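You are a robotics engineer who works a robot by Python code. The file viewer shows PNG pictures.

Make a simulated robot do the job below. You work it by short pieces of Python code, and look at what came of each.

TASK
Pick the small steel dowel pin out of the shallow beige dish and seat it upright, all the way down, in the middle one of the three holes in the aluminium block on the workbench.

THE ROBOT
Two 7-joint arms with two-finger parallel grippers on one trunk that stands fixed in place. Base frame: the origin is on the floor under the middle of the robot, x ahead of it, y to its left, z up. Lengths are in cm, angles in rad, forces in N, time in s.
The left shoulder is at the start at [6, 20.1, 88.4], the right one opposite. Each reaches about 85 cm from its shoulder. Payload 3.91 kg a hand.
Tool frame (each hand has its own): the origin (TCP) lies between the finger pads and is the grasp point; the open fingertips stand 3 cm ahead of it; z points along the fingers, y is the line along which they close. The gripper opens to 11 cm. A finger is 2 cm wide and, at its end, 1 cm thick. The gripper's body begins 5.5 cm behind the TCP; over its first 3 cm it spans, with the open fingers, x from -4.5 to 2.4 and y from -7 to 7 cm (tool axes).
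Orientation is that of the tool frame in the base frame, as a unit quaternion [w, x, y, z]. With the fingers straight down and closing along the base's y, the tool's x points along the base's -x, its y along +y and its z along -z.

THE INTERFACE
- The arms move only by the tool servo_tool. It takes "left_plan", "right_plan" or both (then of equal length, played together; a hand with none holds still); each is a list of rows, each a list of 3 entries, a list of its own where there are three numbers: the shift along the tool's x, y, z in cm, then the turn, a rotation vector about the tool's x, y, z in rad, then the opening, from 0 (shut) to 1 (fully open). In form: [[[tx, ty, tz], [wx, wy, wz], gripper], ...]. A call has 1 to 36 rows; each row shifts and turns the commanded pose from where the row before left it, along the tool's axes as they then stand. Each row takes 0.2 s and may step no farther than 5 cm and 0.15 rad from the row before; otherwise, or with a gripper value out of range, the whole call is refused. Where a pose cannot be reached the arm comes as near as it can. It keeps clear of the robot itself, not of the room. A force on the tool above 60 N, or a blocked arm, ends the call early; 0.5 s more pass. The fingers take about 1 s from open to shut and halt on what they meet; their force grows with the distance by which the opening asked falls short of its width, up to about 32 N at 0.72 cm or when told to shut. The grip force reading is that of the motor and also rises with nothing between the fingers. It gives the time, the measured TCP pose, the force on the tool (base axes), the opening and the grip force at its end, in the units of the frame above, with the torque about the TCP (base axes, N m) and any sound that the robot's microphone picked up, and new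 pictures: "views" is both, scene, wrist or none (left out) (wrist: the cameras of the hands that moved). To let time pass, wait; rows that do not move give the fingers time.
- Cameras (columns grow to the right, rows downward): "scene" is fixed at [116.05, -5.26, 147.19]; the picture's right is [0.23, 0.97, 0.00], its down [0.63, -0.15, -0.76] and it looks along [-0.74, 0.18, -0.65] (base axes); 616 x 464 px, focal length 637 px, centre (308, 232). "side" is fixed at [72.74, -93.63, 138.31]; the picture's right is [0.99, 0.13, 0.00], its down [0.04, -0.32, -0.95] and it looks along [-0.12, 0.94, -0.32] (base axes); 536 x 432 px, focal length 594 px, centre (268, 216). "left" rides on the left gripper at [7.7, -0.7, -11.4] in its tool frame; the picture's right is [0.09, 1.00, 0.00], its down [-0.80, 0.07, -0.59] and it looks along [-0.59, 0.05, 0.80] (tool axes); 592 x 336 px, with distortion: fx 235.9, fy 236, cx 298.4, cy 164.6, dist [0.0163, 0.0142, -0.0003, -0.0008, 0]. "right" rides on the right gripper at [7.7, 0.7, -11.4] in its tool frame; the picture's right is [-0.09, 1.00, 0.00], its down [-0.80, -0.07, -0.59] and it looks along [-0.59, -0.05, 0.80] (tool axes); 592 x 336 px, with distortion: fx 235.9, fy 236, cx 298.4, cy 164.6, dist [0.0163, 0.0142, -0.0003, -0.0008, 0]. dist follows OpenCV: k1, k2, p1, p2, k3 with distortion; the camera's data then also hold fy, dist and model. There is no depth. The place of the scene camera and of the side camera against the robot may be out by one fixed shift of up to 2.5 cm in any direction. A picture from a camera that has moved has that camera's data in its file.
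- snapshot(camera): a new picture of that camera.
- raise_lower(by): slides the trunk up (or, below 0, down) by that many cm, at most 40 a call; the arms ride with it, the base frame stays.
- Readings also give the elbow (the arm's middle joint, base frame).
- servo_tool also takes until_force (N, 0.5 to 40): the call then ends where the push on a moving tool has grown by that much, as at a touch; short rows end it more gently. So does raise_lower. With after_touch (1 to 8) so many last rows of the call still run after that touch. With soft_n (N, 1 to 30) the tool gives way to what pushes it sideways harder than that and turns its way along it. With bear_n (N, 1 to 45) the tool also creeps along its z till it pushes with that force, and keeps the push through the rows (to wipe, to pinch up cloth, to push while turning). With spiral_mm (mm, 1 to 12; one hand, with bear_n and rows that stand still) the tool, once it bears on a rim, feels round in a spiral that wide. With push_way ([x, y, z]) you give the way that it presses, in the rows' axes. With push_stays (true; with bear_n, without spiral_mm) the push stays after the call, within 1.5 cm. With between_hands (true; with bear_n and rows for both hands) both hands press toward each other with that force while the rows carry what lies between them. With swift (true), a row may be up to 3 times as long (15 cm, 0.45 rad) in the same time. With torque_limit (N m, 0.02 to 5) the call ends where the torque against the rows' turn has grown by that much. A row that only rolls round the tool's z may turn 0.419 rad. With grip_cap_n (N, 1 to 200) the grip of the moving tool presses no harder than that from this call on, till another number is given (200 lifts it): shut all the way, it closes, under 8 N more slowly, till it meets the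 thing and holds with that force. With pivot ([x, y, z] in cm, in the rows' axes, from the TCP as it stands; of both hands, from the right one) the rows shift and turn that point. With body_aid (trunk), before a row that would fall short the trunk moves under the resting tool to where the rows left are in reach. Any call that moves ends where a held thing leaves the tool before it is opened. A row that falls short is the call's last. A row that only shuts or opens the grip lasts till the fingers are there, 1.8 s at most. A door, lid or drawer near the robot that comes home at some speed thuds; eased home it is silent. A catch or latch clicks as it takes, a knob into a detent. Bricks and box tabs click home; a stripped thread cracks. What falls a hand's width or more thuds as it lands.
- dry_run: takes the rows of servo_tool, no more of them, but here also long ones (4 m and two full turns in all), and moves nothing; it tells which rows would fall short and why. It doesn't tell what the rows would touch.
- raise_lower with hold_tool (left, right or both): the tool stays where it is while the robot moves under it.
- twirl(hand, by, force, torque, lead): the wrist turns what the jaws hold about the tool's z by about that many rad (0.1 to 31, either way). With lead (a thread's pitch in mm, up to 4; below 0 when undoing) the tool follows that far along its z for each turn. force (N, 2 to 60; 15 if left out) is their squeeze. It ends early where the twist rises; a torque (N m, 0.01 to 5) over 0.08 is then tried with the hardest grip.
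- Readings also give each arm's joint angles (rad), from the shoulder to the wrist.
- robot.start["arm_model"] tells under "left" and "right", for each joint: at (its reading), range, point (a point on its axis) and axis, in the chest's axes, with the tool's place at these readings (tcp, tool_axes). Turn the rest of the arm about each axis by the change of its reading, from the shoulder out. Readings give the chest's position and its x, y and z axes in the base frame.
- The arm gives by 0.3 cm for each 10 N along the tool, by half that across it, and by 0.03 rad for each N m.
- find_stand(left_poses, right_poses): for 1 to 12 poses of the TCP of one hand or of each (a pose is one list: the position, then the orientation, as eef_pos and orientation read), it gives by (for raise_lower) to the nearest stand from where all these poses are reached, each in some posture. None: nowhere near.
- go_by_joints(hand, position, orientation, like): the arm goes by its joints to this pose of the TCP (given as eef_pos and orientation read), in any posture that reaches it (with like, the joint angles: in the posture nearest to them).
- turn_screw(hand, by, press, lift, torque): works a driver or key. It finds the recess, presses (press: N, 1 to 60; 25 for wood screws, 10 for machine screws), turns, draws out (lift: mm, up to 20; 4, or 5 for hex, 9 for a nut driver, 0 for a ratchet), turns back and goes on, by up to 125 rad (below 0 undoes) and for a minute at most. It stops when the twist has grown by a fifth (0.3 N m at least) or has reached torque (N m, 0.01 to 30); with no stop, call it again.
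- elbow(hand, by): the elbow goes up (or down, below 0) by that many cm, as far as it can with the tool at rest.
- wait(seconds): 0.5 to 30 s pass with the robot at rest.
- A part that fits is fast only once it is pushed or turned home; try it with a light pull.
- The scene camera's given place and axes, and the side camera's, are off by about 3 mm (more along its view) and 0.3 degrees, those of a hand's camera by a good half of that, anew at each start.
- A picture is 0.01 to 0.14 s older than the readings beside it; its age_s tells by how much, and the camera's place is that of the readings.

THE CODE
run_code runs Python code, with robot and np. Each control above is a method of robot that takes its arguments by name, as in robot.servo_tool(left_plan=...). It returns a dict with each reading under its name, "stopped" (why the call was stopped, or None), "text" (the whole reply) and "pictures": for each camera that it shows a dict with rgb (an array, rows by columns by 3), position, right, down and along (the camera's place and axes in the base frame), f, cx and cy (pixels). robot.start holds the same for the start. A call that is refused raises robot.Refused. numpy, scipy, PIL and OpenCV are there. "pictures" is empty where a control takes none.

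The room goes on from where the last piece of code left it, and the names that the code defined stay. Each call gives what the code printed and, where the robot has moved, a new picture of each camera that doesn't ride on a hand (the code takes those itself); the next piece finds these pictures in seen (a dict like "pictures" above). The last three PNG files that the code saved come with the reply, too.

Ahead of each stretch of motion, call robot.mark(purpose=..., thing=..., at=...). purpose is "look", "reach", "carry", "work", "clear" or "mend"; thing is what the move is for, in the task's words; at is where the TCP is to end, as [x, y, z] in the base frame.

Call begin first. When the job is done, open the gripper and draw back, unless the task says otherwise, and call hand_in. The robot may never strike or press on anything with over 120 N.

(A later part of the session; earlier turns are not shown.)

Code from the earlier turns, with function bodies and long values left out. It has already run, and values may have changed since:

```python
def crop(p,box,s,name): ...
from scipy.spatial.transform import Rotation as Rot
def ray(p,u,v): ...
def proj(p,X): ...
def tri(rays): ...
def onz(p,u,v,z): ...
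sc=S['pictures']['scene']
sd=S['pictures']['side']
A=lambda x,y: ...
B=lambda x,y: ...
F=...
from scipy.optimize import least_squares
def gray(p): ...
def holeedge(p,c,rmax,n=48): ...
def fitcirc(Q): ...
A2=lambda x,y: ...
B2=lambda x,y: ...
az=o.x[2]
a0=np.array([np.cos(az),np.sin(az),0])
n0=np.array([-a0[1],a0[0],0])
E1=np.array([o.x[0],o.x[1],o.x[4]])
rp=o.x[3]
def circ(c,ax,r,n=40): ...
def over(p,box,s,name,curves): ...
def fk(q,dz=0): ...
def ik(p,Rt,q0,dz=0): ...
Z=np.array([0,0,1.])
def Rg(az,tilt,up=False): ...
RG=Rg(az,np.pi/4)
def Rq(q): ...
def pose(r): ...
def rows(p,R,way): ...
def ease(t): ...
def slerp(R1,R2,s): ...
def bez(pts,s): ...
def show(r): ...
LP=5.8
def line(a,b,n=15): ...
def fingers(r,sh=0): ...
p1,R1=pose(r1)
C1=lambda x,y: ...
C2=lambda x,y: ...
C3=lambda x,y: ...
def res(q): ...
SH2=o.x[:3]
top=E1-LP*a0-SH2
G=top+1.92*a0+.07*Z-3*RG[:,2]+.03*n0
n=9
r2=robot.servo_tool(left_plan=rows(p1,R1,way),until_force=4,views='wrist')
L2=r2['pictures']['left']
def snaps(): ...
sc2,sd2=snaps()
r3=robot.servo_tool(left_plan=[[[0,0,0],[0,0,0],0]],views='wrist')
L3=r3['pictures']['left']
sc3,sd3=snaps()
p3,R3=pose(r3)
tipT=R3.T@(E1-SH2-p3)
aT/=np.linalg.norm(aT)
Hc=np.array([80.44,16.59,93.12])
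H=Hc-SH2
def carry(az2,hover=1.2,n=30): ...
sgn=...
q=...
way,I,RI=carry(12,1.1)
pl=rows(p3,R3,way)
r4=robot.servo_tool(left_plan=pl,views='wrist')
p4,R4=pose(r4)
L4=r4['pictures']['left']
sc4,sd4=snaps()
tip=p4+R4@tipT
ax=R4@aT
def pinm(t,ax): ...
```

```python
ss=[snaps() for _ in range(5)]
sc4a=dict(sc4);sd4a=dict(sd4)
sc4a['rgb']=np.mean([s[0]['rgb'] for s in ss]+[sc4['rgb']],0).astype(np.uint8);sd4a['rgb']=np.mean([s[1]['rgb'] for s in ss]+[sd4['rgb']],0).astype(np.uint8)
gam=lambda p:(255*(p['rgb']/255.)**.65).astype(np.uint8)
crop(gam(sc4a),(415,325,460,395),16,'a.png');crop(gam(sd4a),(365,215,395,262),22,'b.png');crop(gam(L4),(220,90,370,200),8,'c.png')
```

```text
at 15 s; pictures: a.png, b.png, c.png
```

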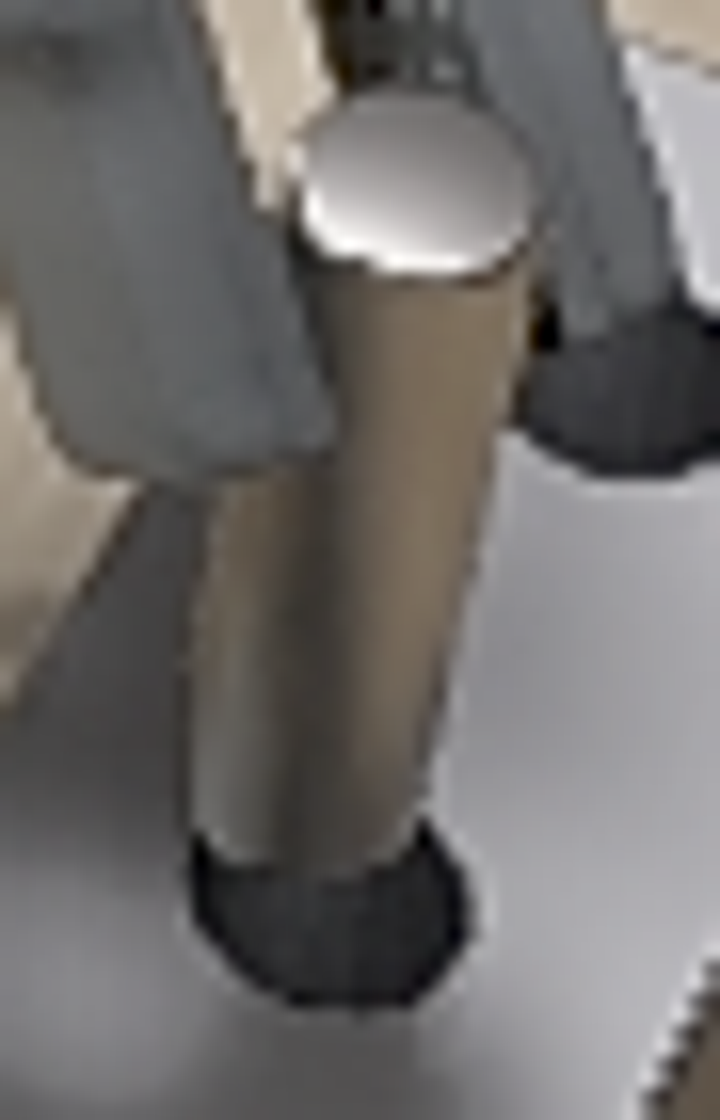

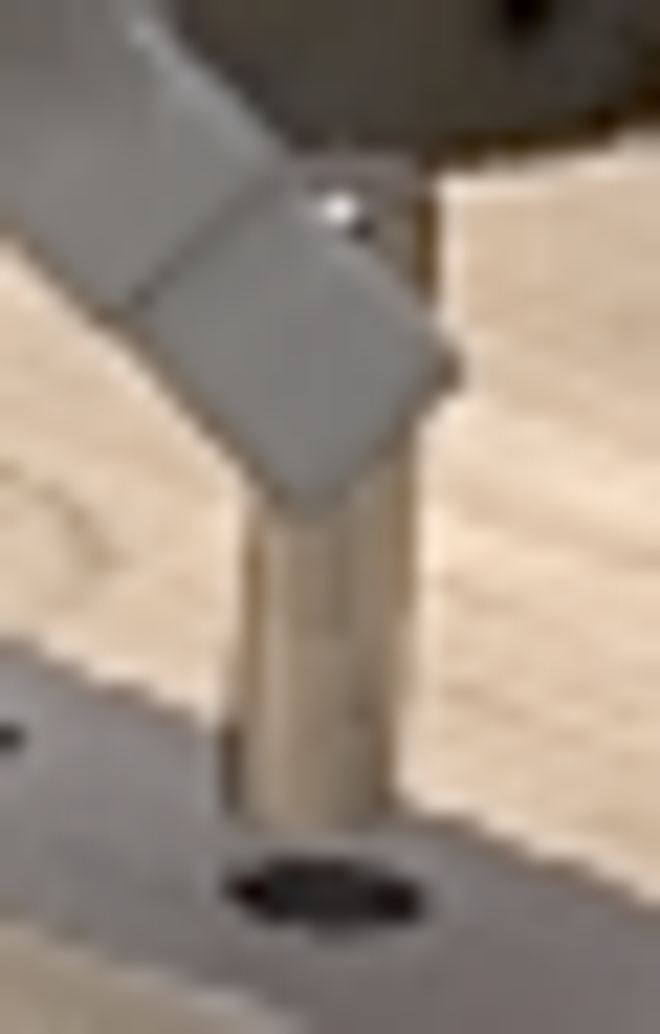

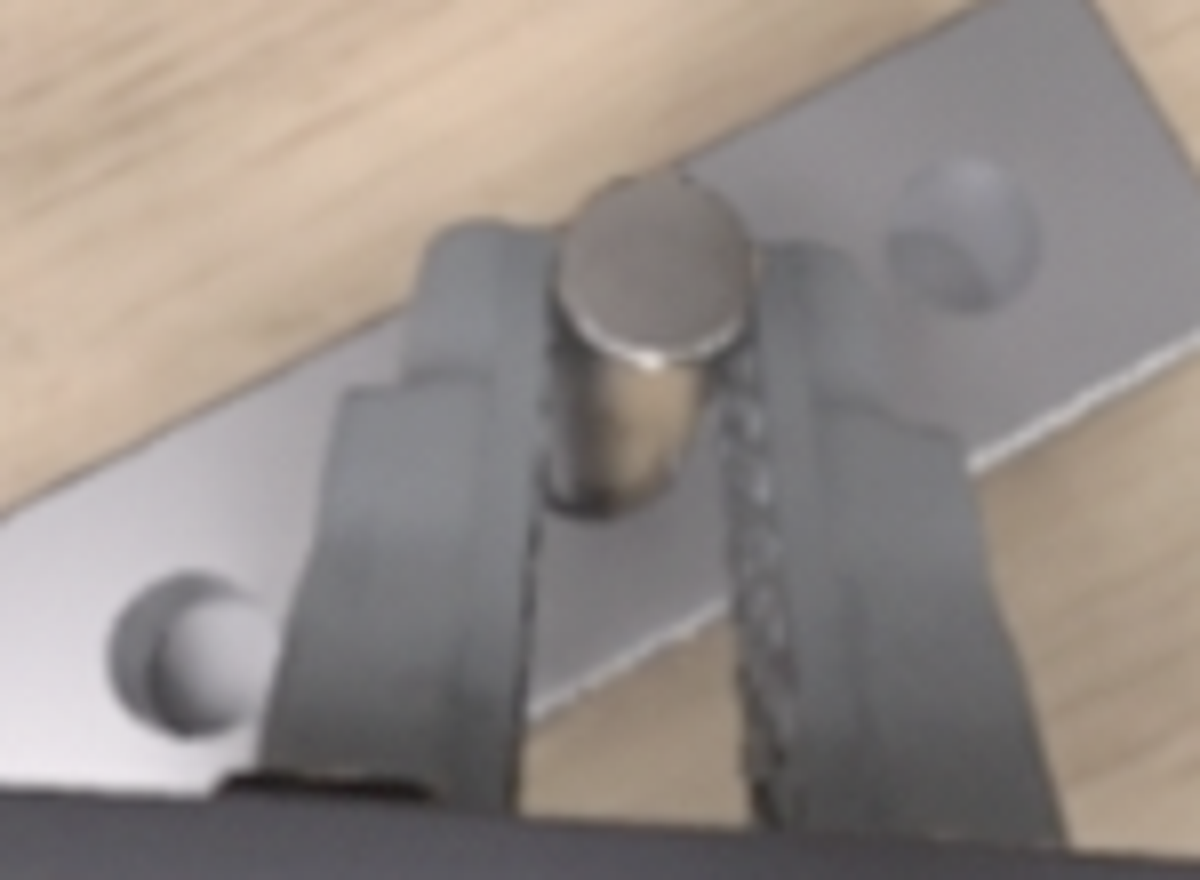

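```python
D1=lambda x,y:(415+x/16-.5,325+y/16-.5);D2=lambda x,y:(365+x/22-.5,215+y/22-.5);D3=lambda x,y:(220+x/8-.5,90+y/8-.5)
Hm,e=tri([ray(sc,435.18,380.38),ray(sd,*D2(325,895))]);print(Hm,e)
# make both cameras agree exactly on the hole
def fix(p,uv):
    q=dict(p);o,d=ray(p,*uv);v=Hm-o;q['position']=o+v-d*(v@d);return q
scf=fix(sc4a,(435.18,380.38));sdf=fix(sd4a,D2(325,895))
ed=[(scf,D1(*x)) for x in[(502,440),(478,570),(452,690),(208,500),(188,640)]]+[(sdf,D2(*x)) for x in[(437,230),(418,500),(408,640),(243,520),(228,680)]]
def res(q):
    c=Hm+[q[0],q[1],0];a=np.array([q[2],q[3],1]);a/=np.linalg.norm(a);r=[]
    for p,uv in ed:
        o,d=ray(p,*uv);n=np.cross(d,a);n/=np.linalg.norm(n);r.append(abs((c-o)@n)-q[4])
    r+=list(.1*(proj(scf,c+a*q[5])[0]-D1(417,183)))
    r.append(.1*(proj(sdf,c+a*q[5])[0]-D2(350,180))[1])
    r+=list(.05*(proj(scf,c+a*q[6])[0]-D1(305,785)))
    r+=list(.1*(proj(sdf,c+a*q[6])[0]-D2(308,803)))
    return r
o=least_squares(res,[0,0,0,0,.78,6.8,1]);print(o.x,o.fun);fit=o.x
# hand camera check
h3=onz(L4,*D3(195,655),H[2]);h1=onz(L4,*D3(963,235),H[2]);print(h1,h3,(h1+h3)/2,np.linalg.norm(h1-h3))
print('top',onz(L4,*D3(656,268),H[2]+fit[5]))
print('hole floor',[onz(L4,*D3(222,660),H[2]-d)[:2]-h3[:2] for d in(1.5,2,2.5)])
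```

```text
[80.472 16.575 93.124] [np.float64(0.036992853457857966), np.float64(0.03699285345786428)]
[-0.207 -0.284 -0.    -0.005  0.795  6.845  0.988] [ 0.006  0.028  0.026  0.06   0.025 -0.021 -0.027 -0.032 -0.055 -0.011
 -0.006 -0.022  0.029 -0.029 -0.011  0.01   0.004]
[83.644 13.547 90.937] [76.546 20.554 90.937] [80.095 17.051 90.937] 9.974026758526609
top [79.908 16.792 97.782]
hole floor [array([ 0.129, -0.035]), array([0.163, 0.052]), array([0.197, 0.139])]
at 15 s; pictures: none, as the robot has not moved
```

```python
T=p4+[.2,.27,-.75]
way=[(bez([p4,p4+[.2,.27,-.2],T],i/4),R4,0) for i in range(1,5)]
robot.mark(purpose='carry',thing='steel dowel pin',at=T.tolist())
r5=robot.servo_tool(left_plan=rows(p4,R4,way),until_force=4,views='wrist');show(r5);p5,R5=pose(r5);print(T,p5+R5@tipT-tip)
L5=r5['pictures']['left'];sc5,sd5=snaps()
def wf(p,f): q=dict(f);q['rgb']=gam(p);return q
ideal=lambda z:[circ(Hm+z*Z,Z,.8),circ(Hm+(z+5.85)*Z,Z,.8),circ(Hm,Z,.9)]
over(wf(sc5,scf),(415,325,460,395),14,'a.png',ideal(.25));over(wf(sd5,sdf),(365,215,395,262),20,'b.png',ideal(.25));crop(gam(L5),(220,90,370,200),8,'c.png')
```

```text
stopped None
clock 16.1
left_eef_pos [78.11, 16.64, 97.24]
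left_orientation [-0.037, 0.919, 0.096, 0.38]
left_contact_force [-0.4, 0.2, -0.6]
left_wrist_torque [-0.01, 0.0, 0.01]
left_gripper_width 1.5
left_grip_force 32.1
left_joint angles [-0.178, 0.991, 0.223, 0.543, -0.906, 1.019, -2.588]
chest position [0.31, 0.09, 88.44]
[78.18 16.72 97.3 ] [ 0.13  0.19 -0.81]
at 16 s; pictures: scene, side, a.png, b.png, c.png
```

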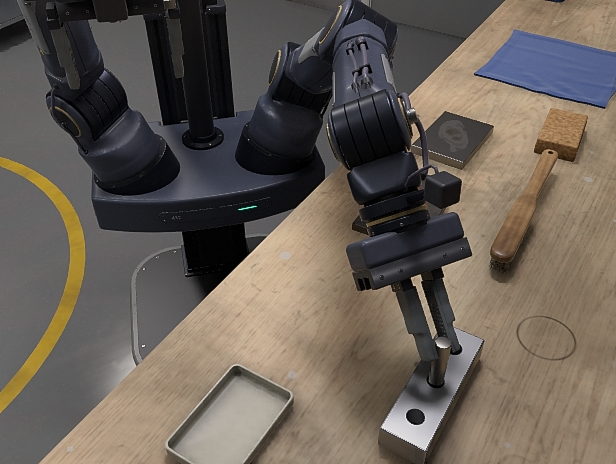

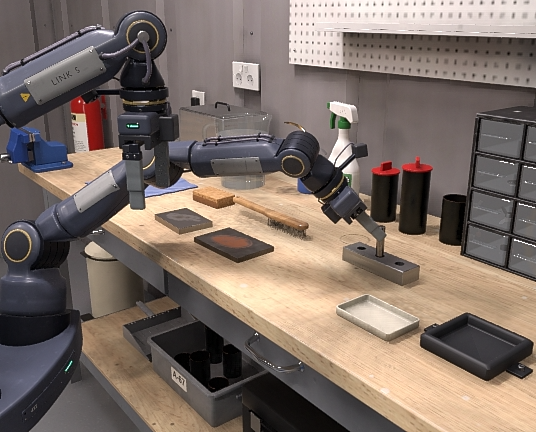

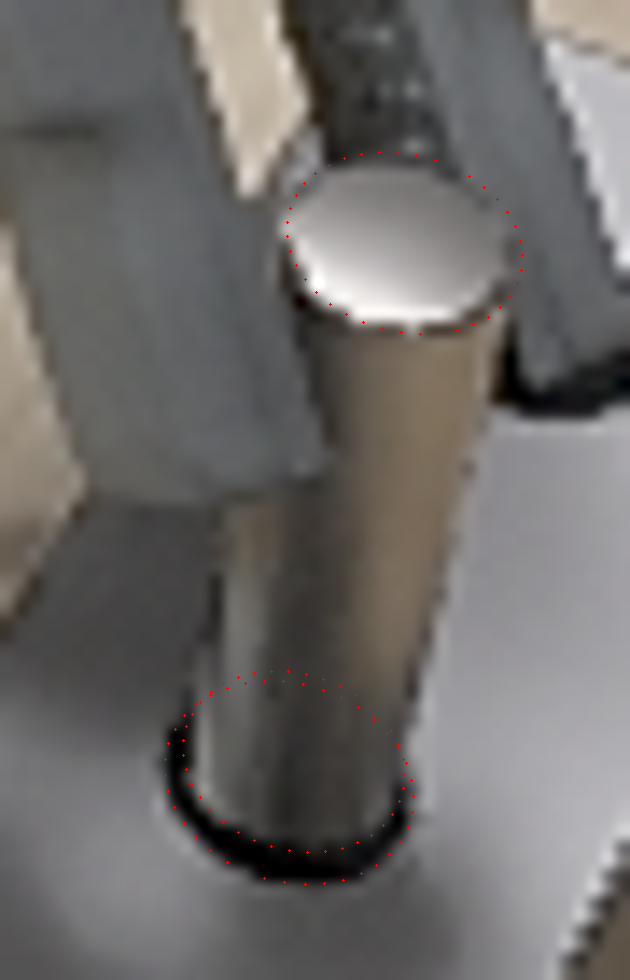

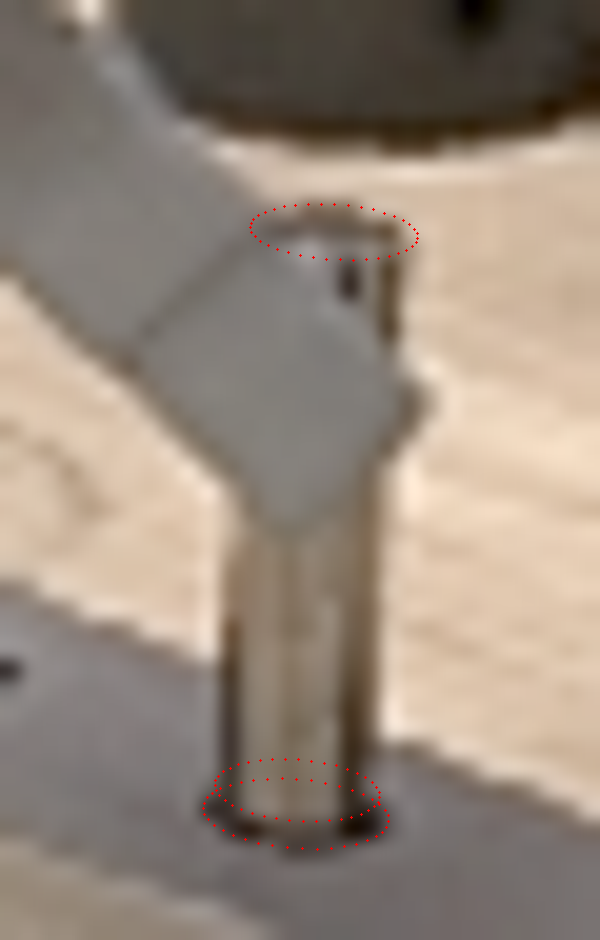

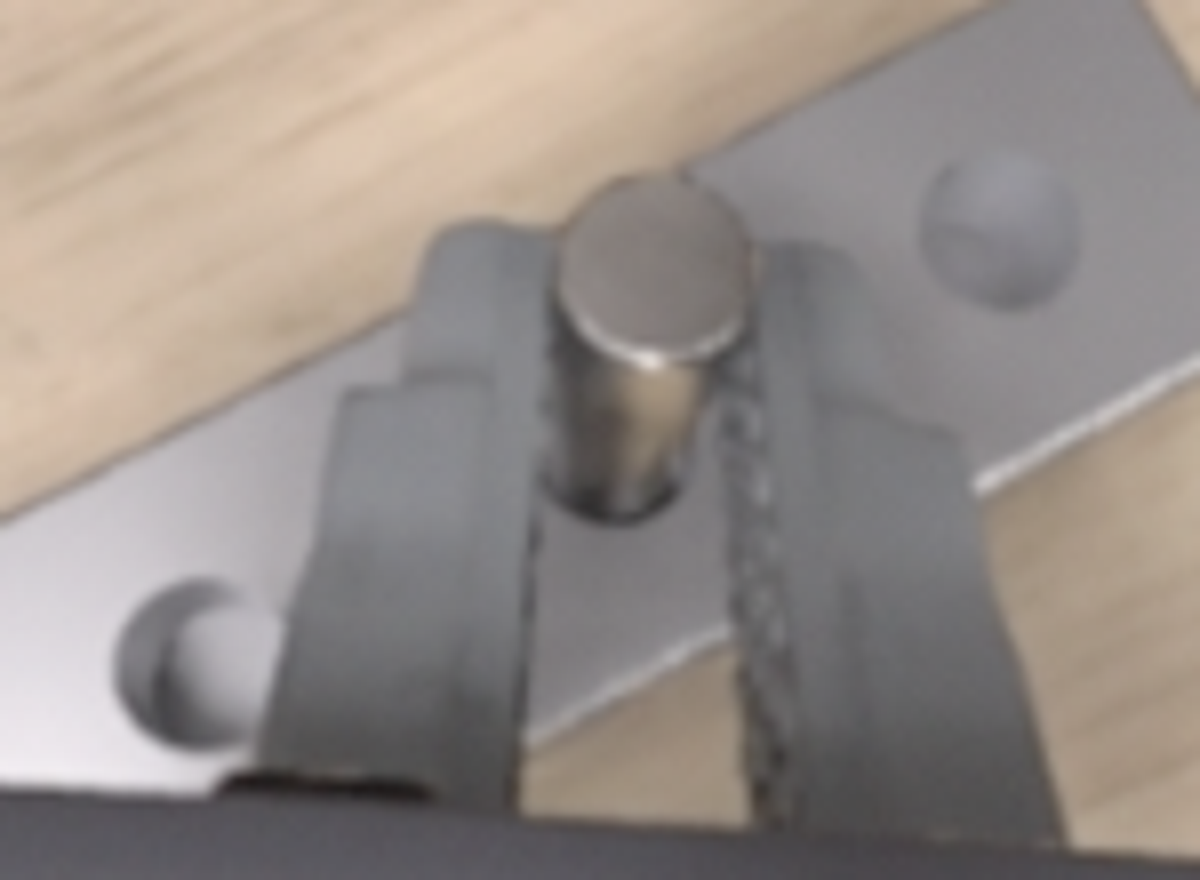

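```python
way=[(p5+np.array([.05,.05,0])*min(1,i/2)-Z*.2*i,R5,0) for i in range(1,16)]
robot.mark(purpose='work',thing='steel dowel pin into the middle hole',at=(p5+[.05,.05,-2.2]).tolist())
r6=robot.servo_tool(left_plan=rows(p5,R5,way),until_force=7,views='wrist');print(r6['text']);p6,R6=pose(r6);print(p6+R6@tipT-tip)
L6=r6['pictures']['left'];sc6,sd6=snaps();zz=fit[6]+(p6+R6@tipT-tip)[2];print('tip vs top',zz)
over(wf(sc6,scf),(415,325,460,395),14,'a.png',ideal(zz)[1:]);over(wf(sd6,sdf),(365,215,395,262),20,'b.png',ideal(zz)[1:]);crop(gam(L6),(220,90,380,200),8,'c.png')
```

```text
clock: 19.4
left_eef_pos: [78.17, 16.79, 94.81]
left_orientation: [-0.038, 0.918, 0.097, 0.383]
left_contact_force: [-1.2, -0.5, 5.3]
left_wrist_torque: [0.02, -0.05, 0.02]
left_gripper_width: 1.5
left_grip_force: 31.7
left_joint angles: [-0.161, 0.981, 0.201, 0.644, -0.923, 0.935, -2.524]
left_elbow: [33.65, 22.57, 107.55]
right_eef_pos: [43.42, -9.72, 112.95]
right_orientation: [0.0, 0.0, 1.0, 0.0]
right_contact_force: [-0.7, 0.1, -0.2]
right_wrist_torque: [0.0, 0.01, -0.02]
right_gripper_width: 11.04
right_grip_force: 0.0
right_joint angles: [-0.737, 0.464, -0.276, 0.838, -0.208, 2.009, 0.407]
right_elbow: [16.96, -21.16, 120.31]
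left joints allow a turn about the tool's z of: [0.524, -5.76]
trunk travel left (down, up): [-32.8, 26.2]
chest position: [0.25, 0.08, 88.46]
chest axes: [[1.0, 0.0001, -0.0019], [-0.0001, 1.0, 0.0], [0.0019, 0.0, 1.0]]
[ 0.226  0.356 -3.226]
tip vs top -2.2382441492856278
at 19 s; pictures: scene, side, a.png, b.png, c.png
```

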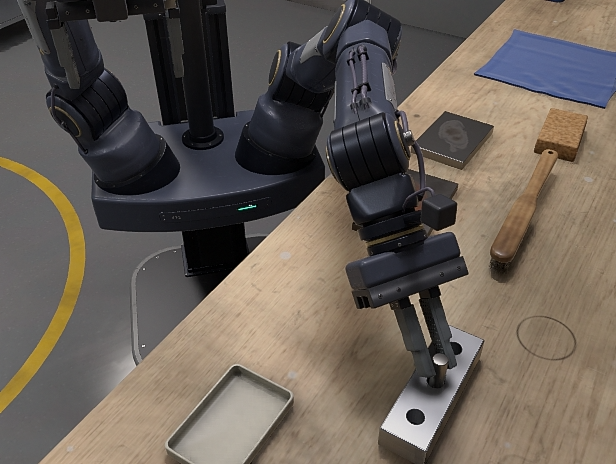

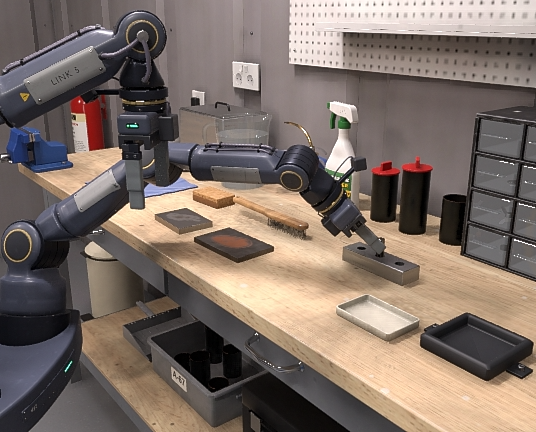

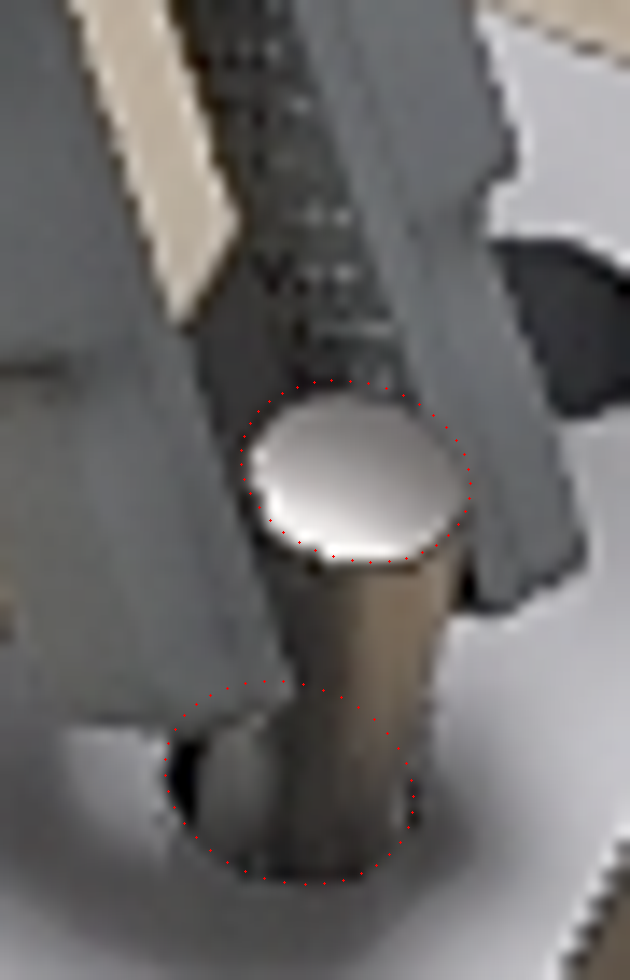

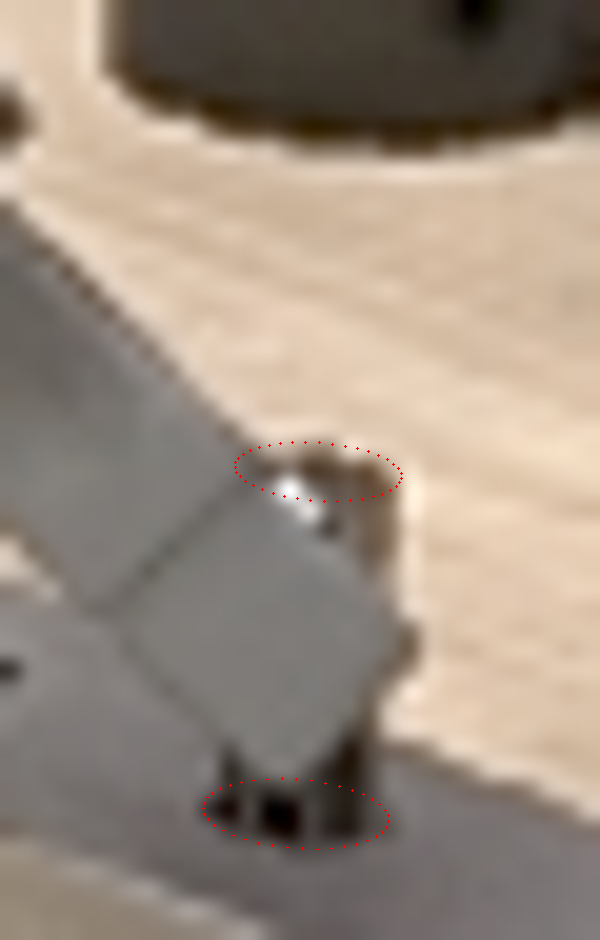

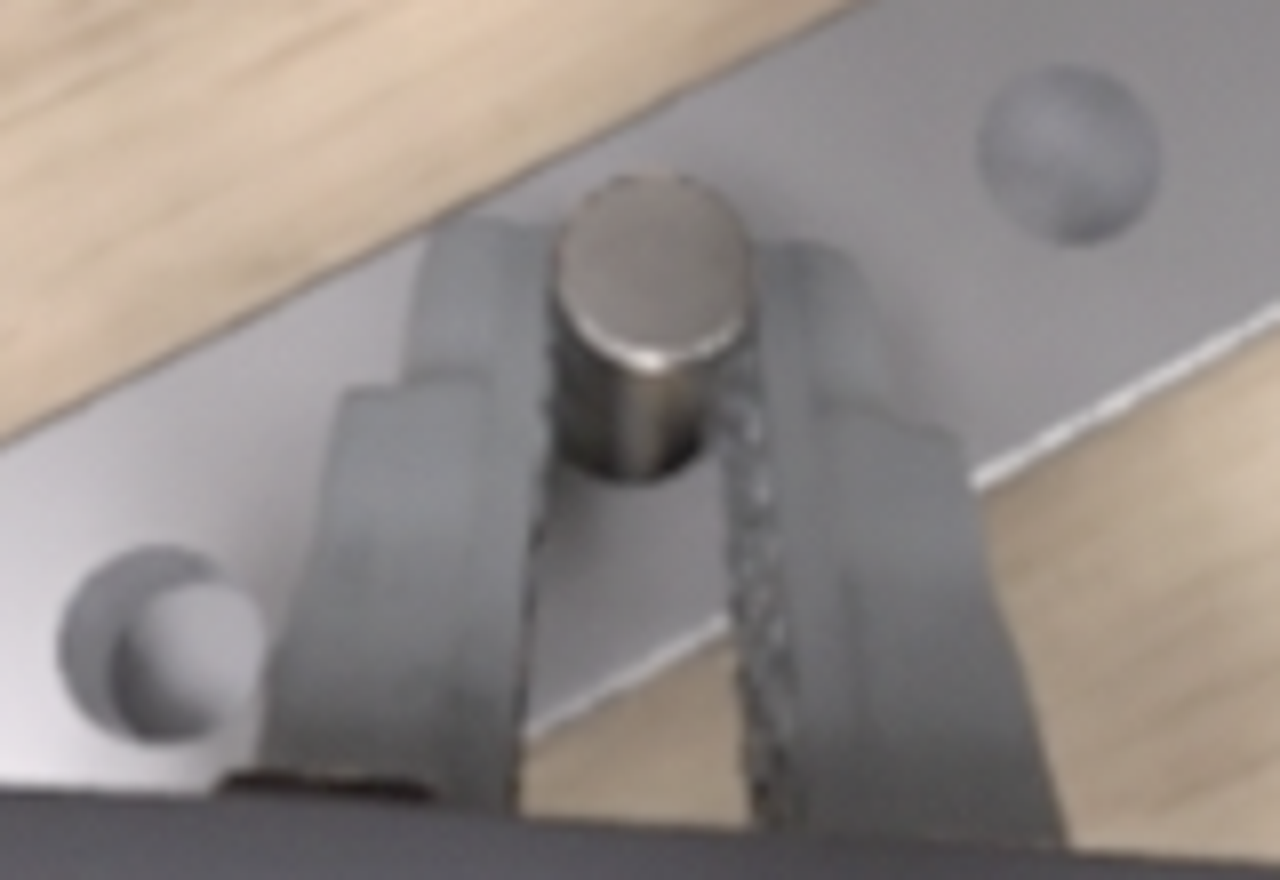

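```python
print(r6['stopped'])
rim=[(58,645),(85,580),(160,543),(225,570),(263,640),(235,712),(160,745),(90,715)]
Q=np.array([onz(L6,*D3(*x),H[2]) for x in rim]);c,sd_=fitcirc(Q);print(c,sd_)
fl=[(110,665),(125,620),(160,590),(200,580),(120,710)]
o=least_squares(lambda d:[np.linalg.norm(onz(L6,*D3(*x),H[2]-d[0])[:2]-c[:2])-c[2] for x in fl],[2.]);print('depth',o.x,o.fun)
robot.mark(purpose='work',thing='steel dowel pin, pressed home',at=p6.tolist())
r7=robot.servo_tool(left_plan=rows(p6,R6,[(p6-Z*.12*i,R6,0) for i in range(1,7)]),until_force=9,views='wrist');show(r7);p7,R7=pose(r7)
print('tip vs top',fit[6]+(p7+R7@tipT-tip)[2])
crop(gam(r7['pictures']['left']),(220,90,380,200),8,'c.png')
```

```text
None
[76.565 20.426  0.917] 0.015970764592258928
depth [2.162] [-0.021  0.005  0.018  0.028 -0.041]
stopped stopped in row 6 (left hand): the force on the tool changed by as much as was asked; the commanded pose now lies on the row's line, as far along as the tool got
clock 21.4
left_eef_pos [78.17, 16.79, 94.81]
left_orientation [-0.039, 0.916, 0.096, 0.388]
left_contact_force [1.1, 1.2, 1.0]
left_wrist_torque [0.08, -0.04, 0.02]
left_gripper_width 1.5
left_grip_force 32.1
left_joint angles [-0.162, 0.974, 0.192, 0.66, -0.93, 0.923, -2.51]
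chest position [0.28, 0.09, 88.43]
tip vs top -2.2132429148585193
at 21 s; pictures: scene, side, c.png
```

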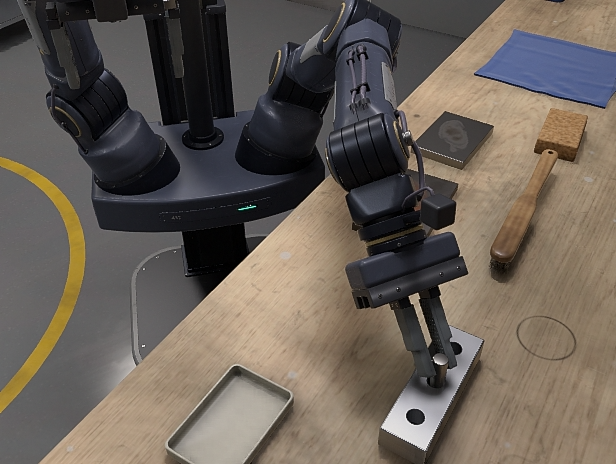

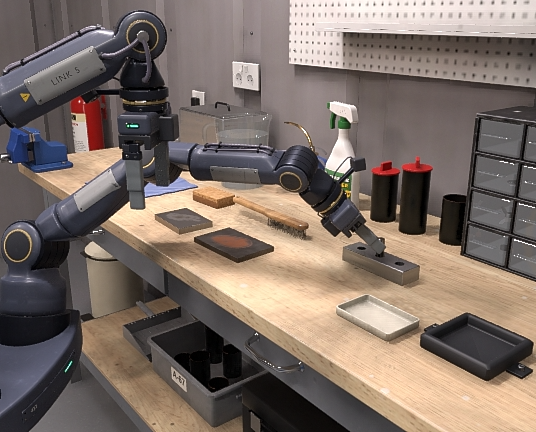

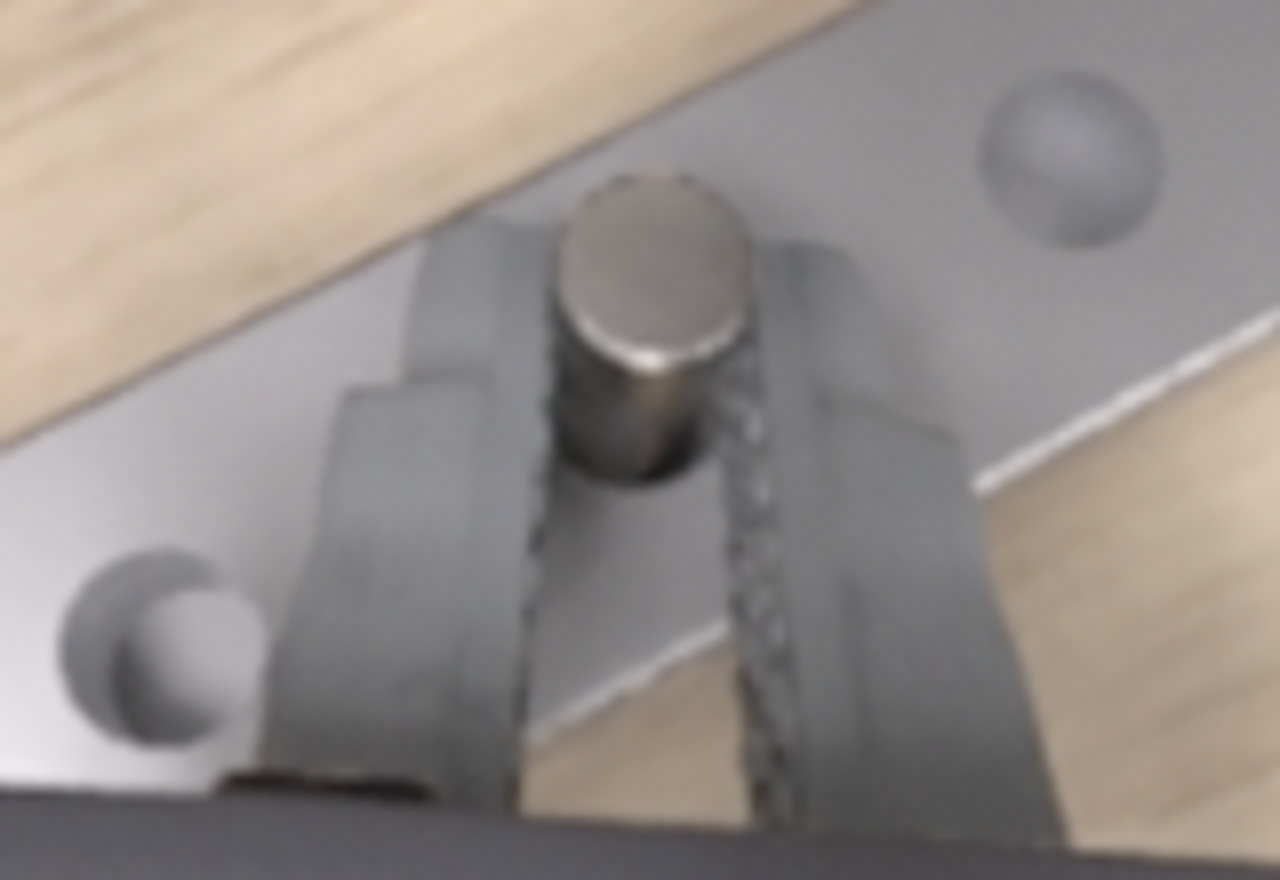

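```python
E=p7-12*R7[:,2]
robot.mark(purpose='clear',thing='steel dowel pin',at=E.tolist())
n=7
way=[(p7,R7,.4)]+[(p7+(E-p7)*ease(i/n),R7,.4+.6*i/n) for i in range(1,n+1)]
pl=rows(p7,R7,way);pl[0]=[[0,0,0],[0,0,0],.4];pl[-1][2]=1.0
r8=robot.servo_tool(left_plan=pl,views='wrist');show(r8)
sc8,sd8=snaps()
over(wf(sc8,scf),(405,325,470,430),9,'a.png',ideal(-2.22)[1:]);over(wf(sd8,sdf),(355,225,405,275),16,'b.png',ideal(-2.22)[1:]);crop(r8['pictures']['left'],(0,0,592,336),2,'c.png')
for k in('h1','h3'):
    e=holeedge(sc8,A(*F[k][0]),14);print(k,fitcirc(np.array([onz(sc,u,v,93.12) for u,v in e])))
```

```text
stopped None
clock 24.0
left_eef_pos [69.87, 15.0, 103.06]
left_orientation [-0.038, 0.92, 0.097, 0.378]
left_contact_force [1.2, -0.1, -0.3]
left_wrist_torque [0.02, 0.02, -0.04]
left_gripper_width 11.01
left_grip_force 0.1
left_joint angles [-0.251, 0.691, 0.19, 0.925, -0.922, 1.038, -2.428]
chest position [0.28, 0.09, 88.44]
h1 (array([76.908, 20.093,  0.901]), np.float64(0.0203308155079897))
h3 (array([83.938, 13.086,  0.91 ]), np.float64(0.013290928667120363))
at 24 s; pictures: scene, side, a.png, b.png, c.png
```

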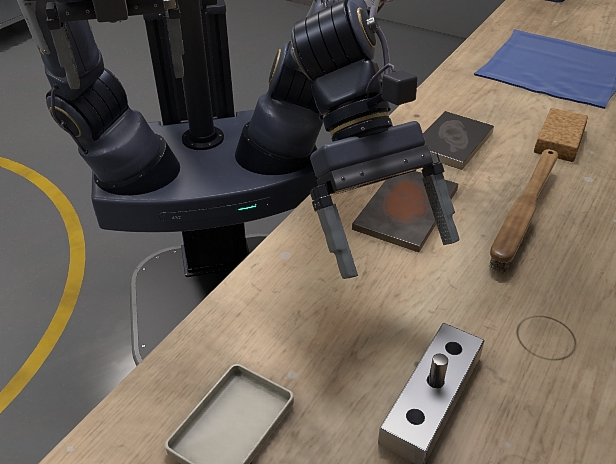

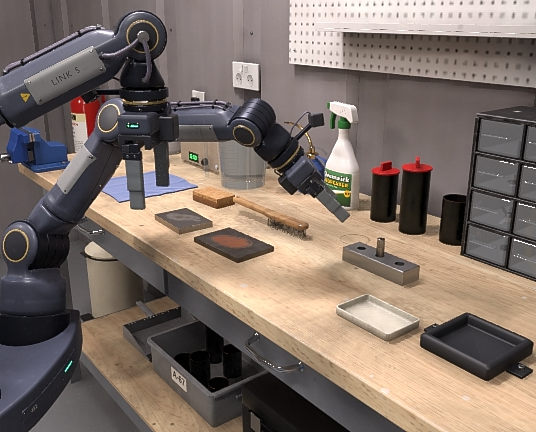

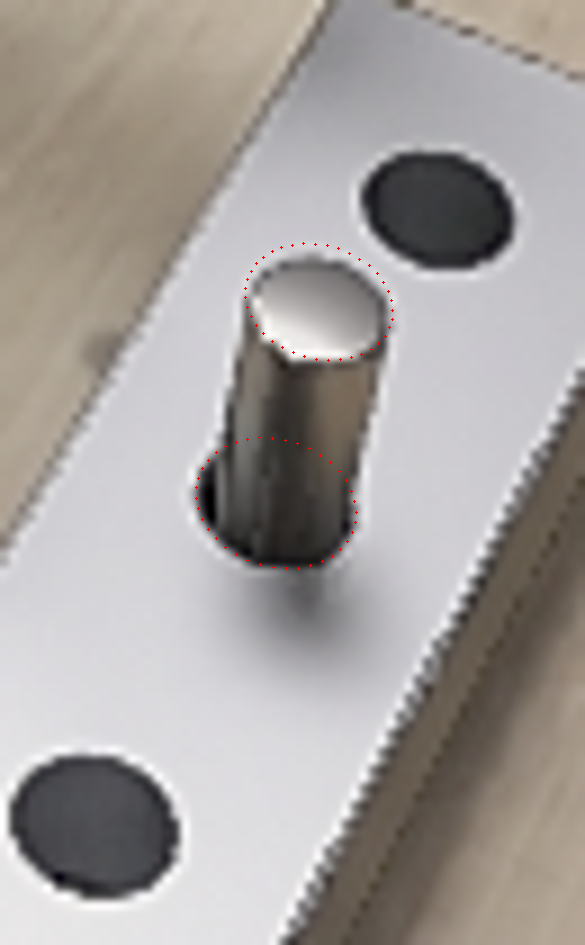

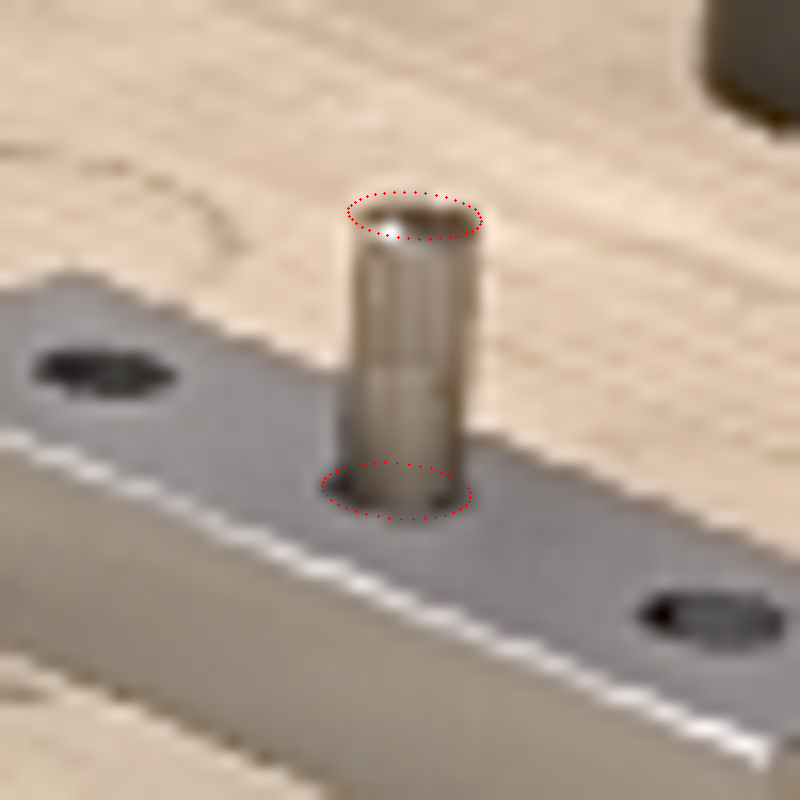

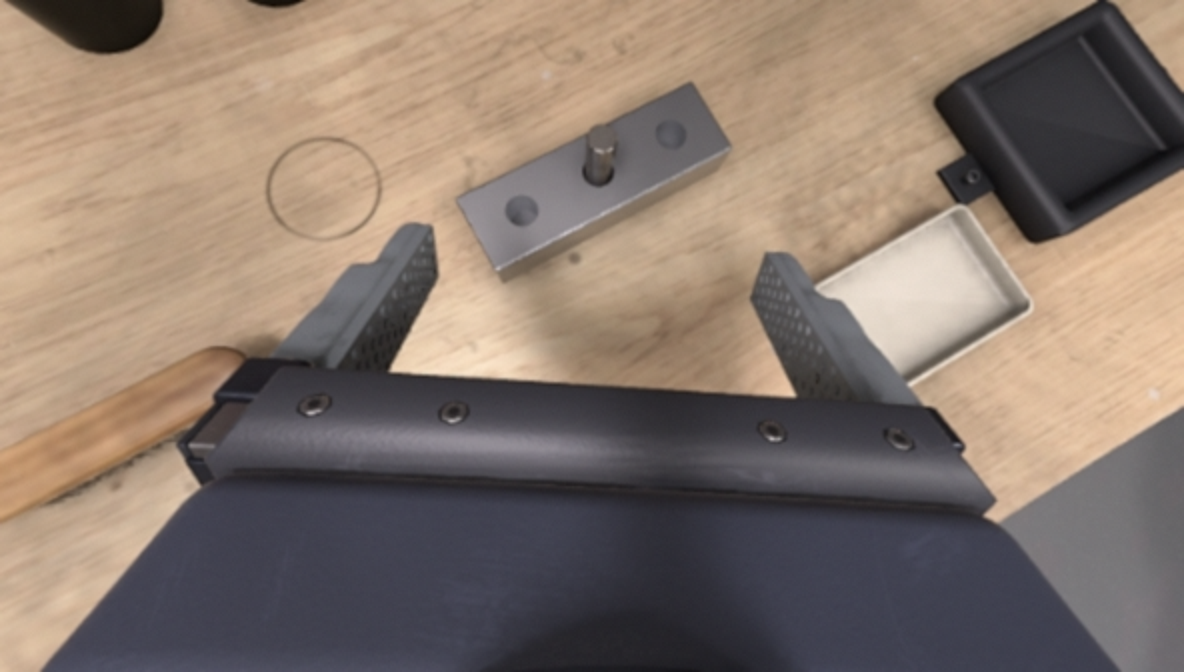

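Request:
hand_in()

```text
Handed in.
```

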